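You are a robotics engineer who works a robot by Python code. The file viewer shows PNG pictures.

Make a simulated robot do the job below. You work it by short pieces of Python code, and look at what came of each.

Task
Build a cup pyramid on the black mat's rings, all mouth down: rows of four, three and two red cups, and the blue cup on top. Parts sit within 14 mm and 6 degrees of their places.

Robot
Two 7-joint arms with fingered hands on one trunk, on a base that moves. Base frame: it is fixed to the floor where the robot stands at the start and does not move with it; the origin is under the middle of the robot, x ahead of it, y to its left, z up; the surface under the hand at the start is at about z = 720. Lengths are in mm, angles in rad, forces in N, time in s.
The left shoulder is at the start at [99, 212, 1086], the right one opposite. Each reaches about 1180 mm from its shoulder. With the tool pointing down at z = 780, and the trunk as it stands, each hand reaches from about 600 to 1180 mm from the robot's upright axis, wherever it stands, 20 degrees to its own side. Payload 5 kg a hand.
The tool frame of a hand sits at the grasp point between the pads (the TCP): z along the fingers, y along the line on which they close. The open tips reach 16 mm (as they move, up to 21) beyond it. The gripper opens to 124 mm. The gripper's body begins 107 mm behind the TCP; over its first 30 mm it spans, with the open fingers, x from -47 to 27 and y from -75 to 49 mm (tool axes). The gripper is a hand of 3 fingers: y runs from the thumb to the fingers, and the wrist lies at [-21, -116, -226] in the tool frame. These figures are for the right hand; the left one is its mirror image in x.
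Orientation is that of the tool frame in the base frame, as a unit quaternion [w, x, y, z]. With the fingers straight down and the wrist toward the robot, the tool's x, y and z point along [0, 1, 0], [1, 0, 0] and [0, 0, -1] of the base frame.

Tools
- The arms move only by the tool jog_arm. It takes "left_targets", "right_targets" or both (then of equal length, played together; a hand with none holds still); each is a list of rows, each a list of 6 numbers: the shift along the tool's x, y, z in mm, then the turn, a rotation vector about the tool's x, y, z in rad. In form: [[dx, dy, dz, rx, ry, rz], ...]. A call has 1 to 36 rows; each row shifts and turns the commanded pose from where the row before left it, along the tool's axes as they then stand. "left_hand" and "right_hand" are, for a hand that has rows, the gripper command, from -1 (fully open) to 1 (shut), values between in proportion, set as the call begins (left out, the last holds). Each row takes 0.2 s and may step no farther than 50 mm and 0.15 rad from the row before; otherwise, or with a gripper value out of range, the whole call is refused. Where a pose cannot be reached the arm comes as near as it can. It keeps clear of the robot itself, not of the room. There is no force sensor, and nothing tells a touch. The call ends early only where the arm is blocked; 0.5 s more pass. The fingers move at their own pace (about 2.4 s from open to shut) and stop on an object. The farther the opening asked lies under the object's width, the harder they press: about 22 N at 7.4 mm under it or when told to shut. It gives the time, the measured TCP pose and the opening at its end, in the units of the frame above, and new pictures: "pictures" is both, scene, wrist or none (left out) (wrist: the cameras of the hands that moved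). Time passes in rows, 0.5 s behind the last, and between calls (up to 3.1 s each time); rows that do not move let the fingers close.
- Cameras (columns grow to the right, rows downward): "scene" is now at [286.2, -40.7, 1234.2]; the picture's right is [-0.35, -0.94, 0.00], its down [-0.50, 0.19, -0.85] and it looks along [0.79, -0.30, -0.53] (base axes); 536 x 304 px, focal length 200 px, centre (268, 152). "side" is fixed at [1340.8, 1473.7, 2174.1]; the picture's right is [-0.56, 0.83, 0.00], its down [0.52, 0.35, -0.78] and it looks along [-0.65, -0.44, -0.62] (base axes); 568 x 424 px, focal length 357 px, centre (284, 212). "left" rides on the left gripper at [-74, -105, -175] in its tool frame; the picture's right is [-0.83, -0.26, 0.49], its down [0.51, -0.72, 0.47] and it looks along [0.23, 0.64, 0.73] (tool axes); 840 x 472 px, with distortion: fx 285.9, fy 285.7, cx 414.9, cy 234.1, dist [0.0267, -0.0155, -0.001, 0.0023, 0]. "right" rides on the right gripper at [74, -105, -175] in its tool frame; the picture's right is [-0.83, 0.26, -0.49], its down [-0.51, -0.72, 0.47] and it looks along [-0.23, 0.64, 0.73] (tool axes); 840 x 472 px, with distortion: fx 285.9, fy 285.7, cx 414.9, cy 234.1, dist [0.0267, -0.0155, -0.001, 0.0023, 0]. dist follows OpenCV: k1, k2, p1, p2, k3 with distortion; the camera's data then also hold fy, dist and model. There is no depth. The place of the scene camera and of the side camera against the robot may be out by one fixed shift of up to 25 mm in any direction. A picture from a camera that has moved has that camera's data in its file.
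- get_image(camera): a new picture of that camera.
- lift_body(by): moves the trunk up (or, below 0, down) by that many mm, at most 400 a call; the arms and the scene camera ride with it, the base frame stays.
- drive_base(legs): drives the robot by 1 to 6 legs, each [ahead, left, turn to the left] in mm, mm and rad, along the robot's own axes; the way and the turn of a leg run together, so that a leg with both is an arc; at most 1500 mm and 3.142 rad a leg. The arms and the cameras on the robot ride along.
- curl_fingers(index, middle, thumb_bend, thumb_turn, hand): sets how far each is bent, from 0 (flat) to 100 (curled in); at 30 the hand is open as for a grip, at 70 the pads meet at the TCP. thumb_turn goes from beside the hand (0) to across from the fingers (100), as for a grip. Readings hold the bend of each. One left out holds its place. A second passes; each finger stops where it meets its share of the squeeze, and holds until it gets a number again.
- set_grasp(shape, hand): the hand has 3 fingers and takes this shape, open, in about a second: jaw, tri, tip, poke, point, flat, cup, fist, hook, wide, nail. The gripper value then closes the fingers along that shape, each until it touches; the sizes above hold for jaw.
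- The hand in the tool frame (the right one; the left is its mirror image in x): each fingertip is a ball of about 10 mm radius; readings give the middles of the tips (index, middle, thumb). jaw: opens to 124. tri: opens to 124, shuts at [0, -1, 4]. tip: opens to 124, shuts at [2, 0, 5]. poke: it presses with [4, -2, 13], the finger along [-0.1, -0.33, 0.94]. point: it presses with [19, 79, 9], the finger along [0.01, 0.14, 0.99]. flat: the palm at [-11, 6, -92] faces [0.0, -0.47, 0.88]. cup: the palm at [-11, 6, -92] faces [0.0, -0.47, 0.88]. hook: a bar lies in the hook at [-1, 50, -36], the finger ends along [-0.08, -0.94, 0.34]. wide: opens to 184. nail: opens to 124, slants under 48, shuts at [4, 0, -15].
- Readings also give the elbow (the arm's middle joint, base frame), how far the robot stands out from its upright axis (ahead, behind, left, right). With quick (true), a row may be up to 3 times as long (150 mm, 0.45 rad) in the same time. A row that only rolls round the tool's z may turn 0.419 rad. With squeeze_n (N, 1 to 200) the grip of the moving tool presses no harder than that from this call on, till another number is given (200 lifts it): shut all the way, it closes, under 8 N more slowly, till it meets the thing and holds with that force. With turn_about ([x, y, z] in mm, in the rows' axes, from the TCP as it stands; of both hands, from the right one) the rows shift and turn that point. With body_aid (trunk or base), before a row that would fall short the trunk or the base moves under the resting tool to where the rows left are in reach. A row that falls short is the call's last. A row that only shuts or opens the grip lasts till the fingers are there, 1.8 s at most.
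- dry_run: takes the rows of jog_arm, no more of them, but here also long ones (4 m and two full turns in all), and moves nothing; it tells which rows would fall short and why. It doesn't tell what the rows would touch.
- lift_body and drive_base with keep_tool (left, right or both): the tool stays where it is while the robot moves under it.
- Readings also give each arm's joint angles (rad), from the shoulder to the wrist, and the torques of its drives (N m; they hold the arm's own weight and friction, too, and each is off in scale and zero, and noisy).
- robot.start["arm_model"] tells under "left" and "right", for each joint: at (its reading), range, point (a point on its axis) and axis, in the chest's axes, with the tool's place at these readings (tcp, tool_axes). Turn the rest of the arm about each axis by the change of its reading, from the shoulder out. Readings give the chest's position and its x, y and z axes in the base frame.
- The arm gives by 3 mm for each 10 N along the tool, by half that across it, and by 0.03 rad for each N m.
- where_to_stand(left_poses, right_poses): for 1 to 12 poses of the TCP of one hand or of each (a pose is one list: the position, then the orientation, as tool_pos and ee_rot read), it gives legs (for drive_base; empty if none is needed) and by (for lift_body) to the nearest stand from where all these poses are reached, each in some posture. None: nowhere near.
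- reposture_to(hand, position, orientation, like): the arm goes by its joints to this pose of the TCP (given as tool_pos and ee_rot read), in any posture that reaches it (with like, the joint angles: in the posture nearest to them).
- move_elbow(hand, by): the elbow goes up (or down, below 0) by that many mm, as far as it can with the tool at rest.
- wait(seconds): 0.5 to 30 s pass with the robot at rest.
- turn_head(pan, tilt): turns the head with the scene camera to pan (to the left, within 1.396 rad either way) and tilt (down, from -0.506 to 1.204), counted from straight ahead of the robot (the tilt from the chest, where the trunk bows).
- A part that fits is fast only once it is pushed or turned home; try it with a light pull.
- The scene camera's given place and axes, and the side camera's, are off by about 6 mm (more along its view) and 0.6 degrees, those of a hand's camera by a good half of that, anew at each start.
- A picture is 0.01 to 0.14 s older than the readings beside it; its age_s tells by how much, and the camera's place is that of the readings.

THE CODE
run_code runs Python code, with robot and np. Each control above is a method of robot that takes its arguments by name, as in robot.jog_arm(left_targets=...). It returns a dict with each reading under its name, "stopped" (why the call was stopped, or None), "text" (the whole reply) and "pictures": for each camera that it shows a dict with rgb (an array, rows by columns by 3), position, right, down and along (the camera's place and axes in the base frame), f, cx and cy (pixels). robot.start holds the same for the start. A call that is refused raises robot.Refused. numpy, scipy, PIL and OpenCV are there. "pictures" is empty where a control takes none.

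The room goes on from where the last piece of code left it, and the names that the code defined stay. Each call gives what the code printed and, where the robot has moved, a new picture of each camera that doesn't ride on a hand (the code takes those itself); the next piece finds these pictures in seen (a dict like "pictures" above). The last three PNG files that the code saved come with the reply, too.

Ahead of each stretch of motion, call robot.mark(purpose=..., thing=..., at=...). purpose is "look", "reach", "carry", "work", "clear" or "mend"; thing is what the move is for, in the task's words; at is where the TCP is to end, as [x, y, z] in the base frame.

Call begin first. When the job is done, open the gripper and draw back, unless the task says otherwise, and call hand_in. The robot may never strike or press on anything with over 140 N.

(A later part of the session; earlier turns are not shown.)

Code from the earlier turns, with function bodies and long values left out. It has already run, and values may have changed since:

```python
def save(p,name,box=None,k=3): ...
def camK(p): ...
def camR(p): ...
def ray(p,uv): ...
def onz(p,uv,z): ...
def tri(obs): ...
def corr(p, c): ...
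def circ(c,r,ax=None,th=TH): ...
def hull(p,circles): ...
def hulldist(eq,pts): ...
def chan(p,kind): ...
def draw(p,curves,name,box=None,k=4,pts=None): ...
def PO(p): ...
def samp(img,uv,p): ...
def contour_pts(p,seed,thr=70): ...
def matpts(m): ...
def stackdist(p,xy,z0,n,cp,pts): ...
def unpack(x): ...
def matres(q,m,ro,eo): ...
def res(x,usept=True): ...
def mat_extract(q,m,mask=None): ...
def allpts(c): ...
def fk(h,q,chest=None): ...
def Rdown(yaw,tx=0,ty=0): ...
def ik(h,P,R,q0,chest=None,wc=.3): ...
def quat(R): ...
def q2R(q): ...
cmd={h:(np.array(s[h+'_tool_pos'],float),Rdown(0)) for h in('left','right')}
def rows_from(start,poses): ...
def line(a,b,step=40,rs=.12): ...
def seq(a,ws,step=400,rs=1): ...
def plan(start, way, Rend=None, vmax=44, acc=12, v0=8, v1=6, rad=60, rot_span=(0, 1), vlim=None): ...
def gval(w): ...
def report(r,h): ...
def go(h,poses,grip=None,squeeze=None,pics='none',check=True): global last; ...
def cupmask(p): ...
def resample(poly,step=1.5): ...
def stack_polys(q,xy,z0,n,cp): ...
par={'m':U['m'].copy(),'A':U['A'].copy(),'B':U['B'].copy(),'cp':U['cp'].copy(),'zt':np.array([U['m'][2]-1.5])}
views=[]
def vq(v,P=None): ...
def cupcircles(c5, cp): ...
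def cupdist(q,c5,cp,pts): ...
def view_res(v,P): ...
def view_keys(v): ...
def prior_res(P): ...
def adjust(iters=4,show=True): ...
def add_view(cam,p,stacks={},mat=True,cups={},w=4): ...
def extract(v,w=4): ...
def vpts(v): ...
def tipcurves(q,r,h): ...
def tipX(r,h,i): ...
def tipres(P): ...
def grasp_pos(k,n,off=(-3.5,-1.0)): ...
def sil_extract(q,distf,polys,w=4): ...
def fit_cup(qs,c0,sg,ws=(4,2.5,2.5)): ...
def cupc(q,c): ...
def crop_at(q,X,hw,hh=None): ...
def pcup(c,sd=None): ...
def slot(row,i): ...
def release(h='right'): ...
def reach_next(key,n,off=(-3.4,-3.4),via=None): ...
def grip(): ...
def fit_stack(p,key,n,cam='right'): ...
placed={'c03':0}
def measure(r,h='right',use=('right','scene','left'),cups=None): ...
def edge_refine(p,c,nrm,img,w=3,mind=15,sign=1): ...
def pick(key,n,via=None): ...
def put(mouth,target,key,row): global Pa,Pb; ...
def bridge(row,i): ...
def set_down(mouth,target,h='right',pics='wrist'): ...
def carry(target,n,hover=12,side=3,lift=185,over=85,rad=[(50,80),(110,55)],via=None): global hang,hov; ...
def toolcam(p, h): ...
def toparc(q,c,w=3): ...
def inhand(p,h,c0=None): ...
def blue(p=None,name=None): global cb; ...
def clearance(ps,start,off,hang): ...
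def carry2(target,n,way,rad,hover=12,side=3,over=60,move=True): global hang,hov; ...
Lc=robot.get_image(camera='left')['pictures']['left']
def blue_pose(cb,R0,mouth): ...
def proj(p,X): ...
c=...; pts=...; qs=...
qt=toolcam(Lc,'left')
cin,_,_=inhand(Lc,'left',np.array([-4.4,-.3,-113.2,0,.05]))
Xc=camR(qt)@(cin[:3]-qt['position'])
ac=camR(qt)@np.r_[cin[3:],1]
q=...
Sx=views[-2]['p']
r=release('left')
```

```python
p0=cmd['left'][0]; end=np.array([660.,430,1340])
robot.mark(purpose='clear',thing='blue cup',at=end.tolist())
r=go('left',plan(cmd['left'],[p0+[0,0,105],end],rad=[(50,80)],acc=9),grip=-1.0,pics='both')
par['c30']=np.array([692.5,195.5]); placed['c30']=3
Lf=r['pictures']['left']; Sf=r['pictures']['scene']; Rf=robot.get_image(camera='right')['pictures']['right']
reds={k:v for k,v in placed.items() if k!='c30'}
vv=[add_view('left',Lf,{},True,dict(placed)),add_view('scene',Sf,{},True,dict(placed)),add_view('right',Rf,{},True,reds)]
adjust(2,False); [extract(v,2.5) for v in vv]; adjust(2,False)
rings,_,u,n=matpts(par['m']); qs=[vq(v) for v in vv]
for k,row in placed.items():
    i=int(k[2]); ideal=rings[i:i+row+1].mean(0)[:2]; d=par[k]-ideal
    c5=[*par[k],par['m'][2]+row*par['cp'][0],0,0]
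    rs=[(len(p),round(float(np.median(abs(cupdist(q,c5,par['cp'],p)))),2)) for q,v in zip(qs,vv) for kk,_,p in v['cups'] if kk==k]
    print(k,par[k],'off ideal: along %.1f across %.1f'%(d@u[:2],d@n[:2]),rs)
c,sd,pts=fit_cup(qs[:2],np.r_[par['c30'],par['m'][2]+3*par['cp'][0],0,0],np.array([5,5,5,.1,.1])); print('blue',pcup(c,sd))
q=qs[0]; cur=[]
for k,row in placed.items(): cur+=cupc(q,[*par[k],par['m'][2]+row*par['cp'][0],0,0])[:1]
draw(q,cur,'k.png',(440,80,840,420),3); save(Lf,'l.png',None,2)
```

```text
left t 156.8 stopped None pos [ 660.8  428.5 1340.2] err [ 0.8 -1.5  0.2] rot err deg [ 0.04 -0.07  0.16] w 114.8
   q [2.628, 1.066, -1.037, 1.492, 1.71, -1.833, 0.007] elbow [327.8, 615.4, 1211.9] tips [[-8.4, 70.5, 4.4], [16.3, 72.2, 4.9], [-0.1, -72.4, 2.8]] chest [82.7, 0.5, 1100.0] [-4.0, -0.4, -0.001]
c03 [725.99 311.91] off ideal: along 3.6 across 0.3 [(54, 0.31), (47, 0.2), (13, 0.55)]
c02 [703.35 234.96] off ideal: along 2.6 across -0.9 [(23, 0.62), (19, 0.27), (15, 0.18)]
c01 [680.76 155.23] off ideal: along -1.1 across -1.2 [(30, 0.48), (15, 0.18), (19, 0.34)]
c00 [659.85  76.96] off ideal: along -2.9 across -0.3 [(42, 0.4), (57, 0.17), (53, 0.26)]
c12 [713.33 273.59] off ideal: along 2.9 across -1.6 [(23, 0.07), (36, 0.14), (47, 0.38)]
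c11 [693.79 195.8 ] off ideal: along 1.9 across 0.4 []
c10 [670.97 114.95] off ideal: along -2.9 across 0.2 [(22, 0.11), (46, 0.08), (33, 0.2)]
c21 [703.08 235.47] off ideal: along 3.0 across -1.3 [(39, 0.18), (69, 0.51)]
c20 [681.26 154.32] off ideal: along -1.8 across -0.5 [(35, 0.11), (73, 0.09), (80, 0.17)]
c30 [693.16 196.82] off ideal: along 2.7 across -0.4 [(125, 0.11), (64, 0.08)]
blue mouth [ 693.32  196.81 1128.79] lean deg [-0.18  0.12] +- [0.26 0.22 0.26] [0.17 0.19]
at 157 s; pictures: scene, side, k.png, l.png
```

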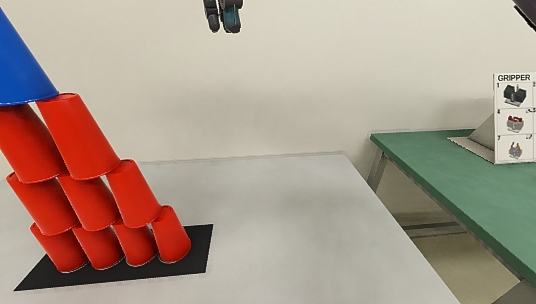

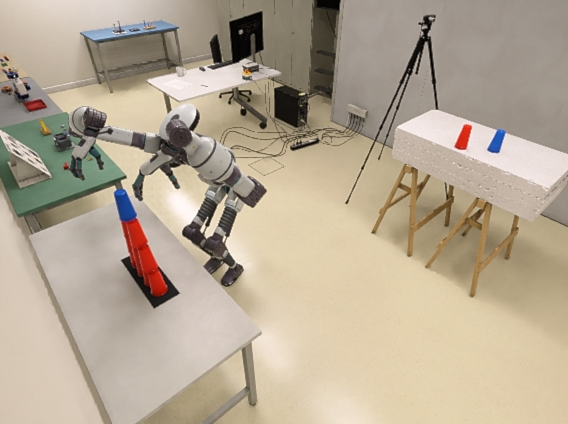

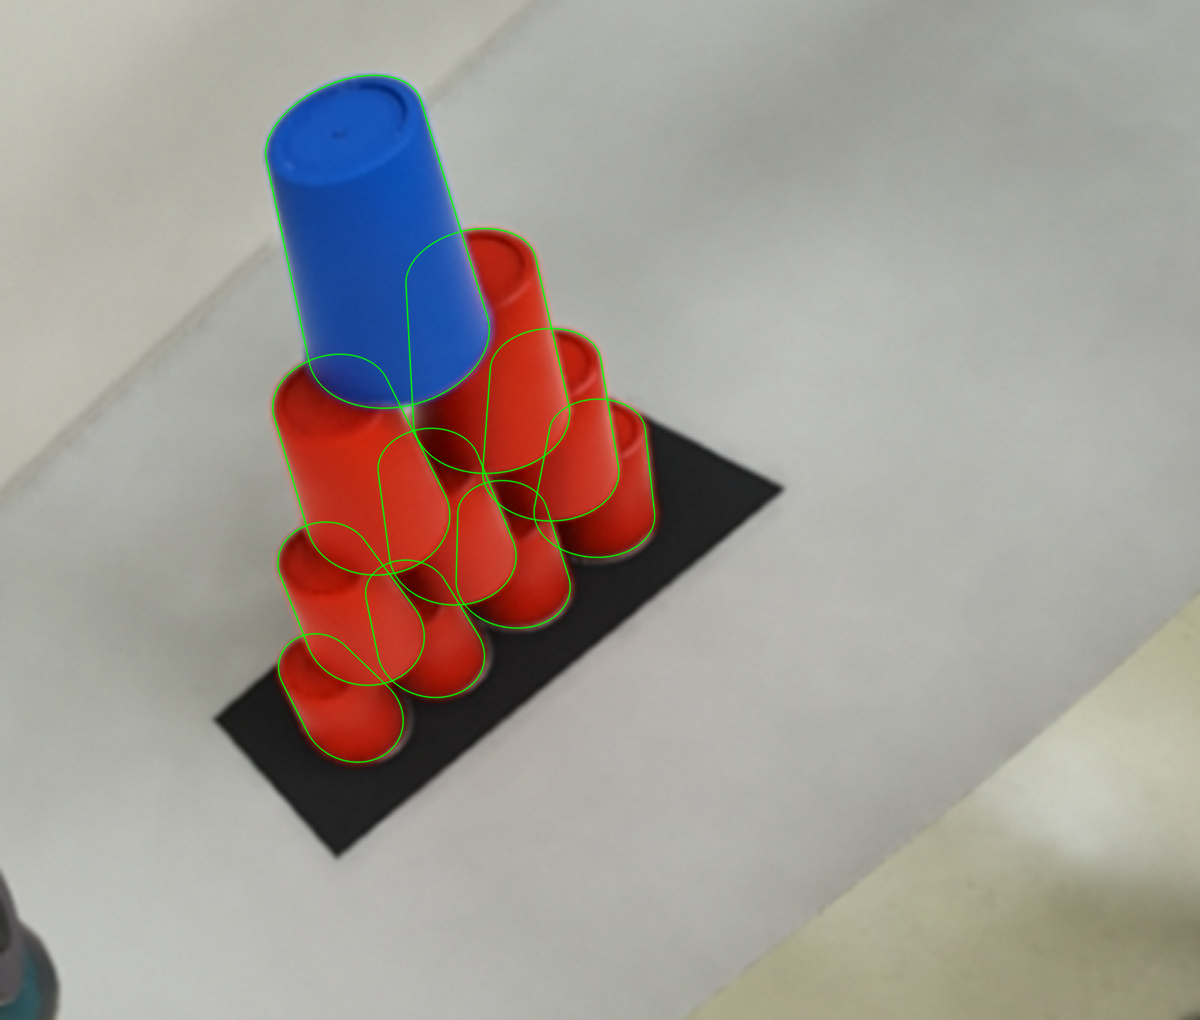

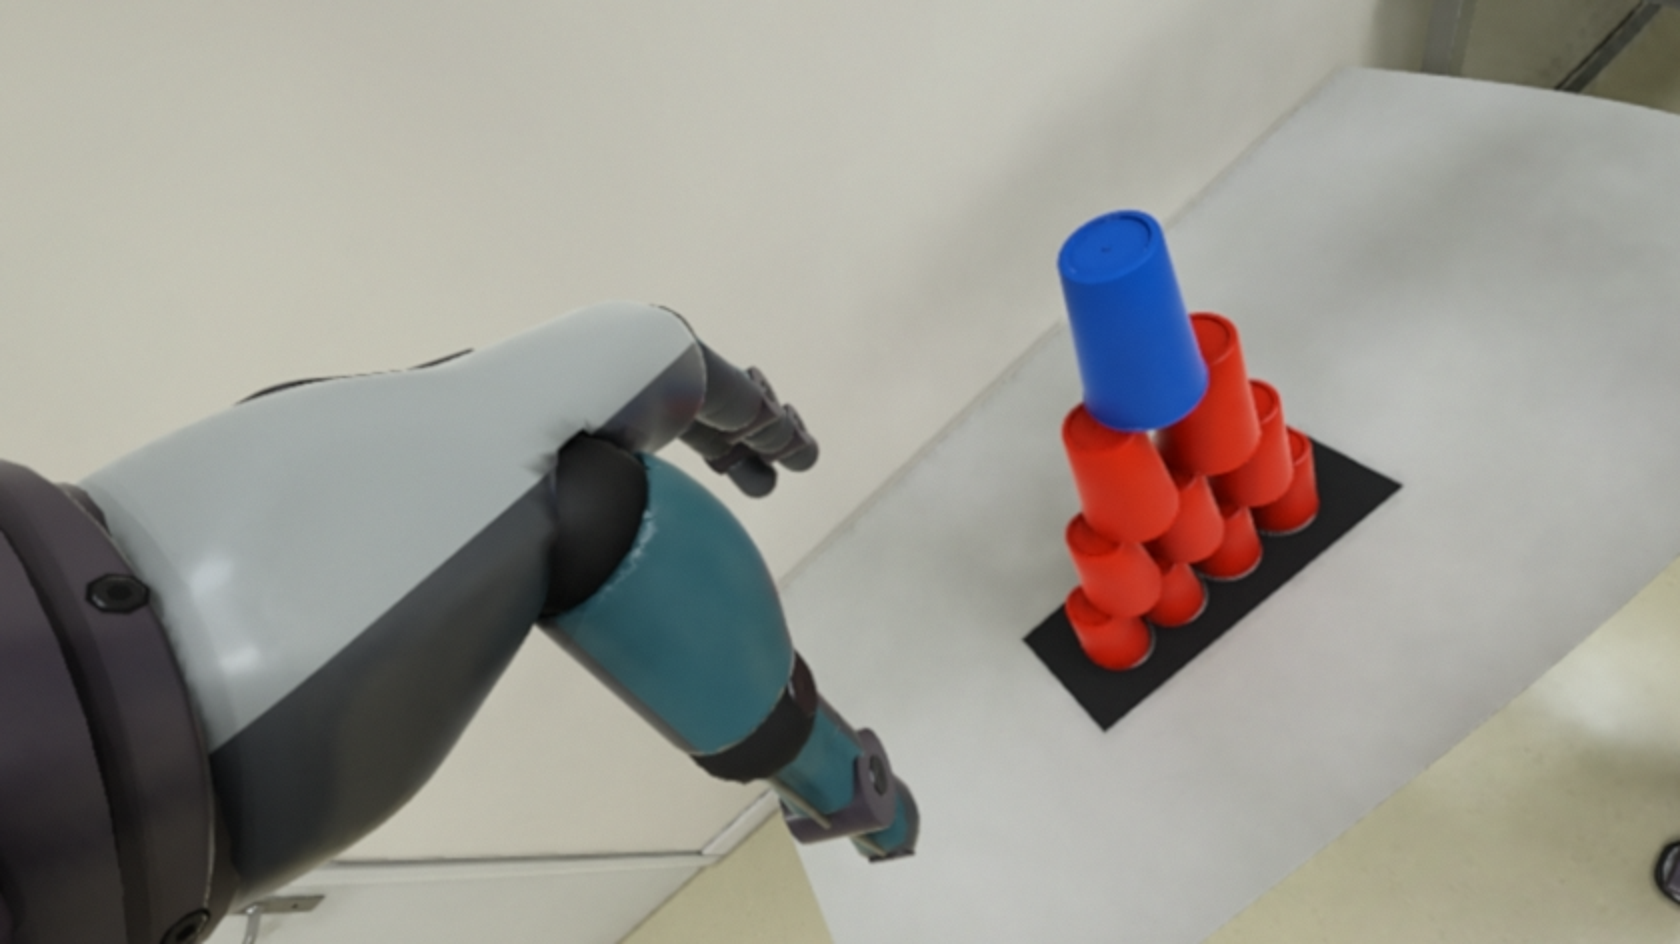

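Request:
hand_in()

```text
Handed in.
```

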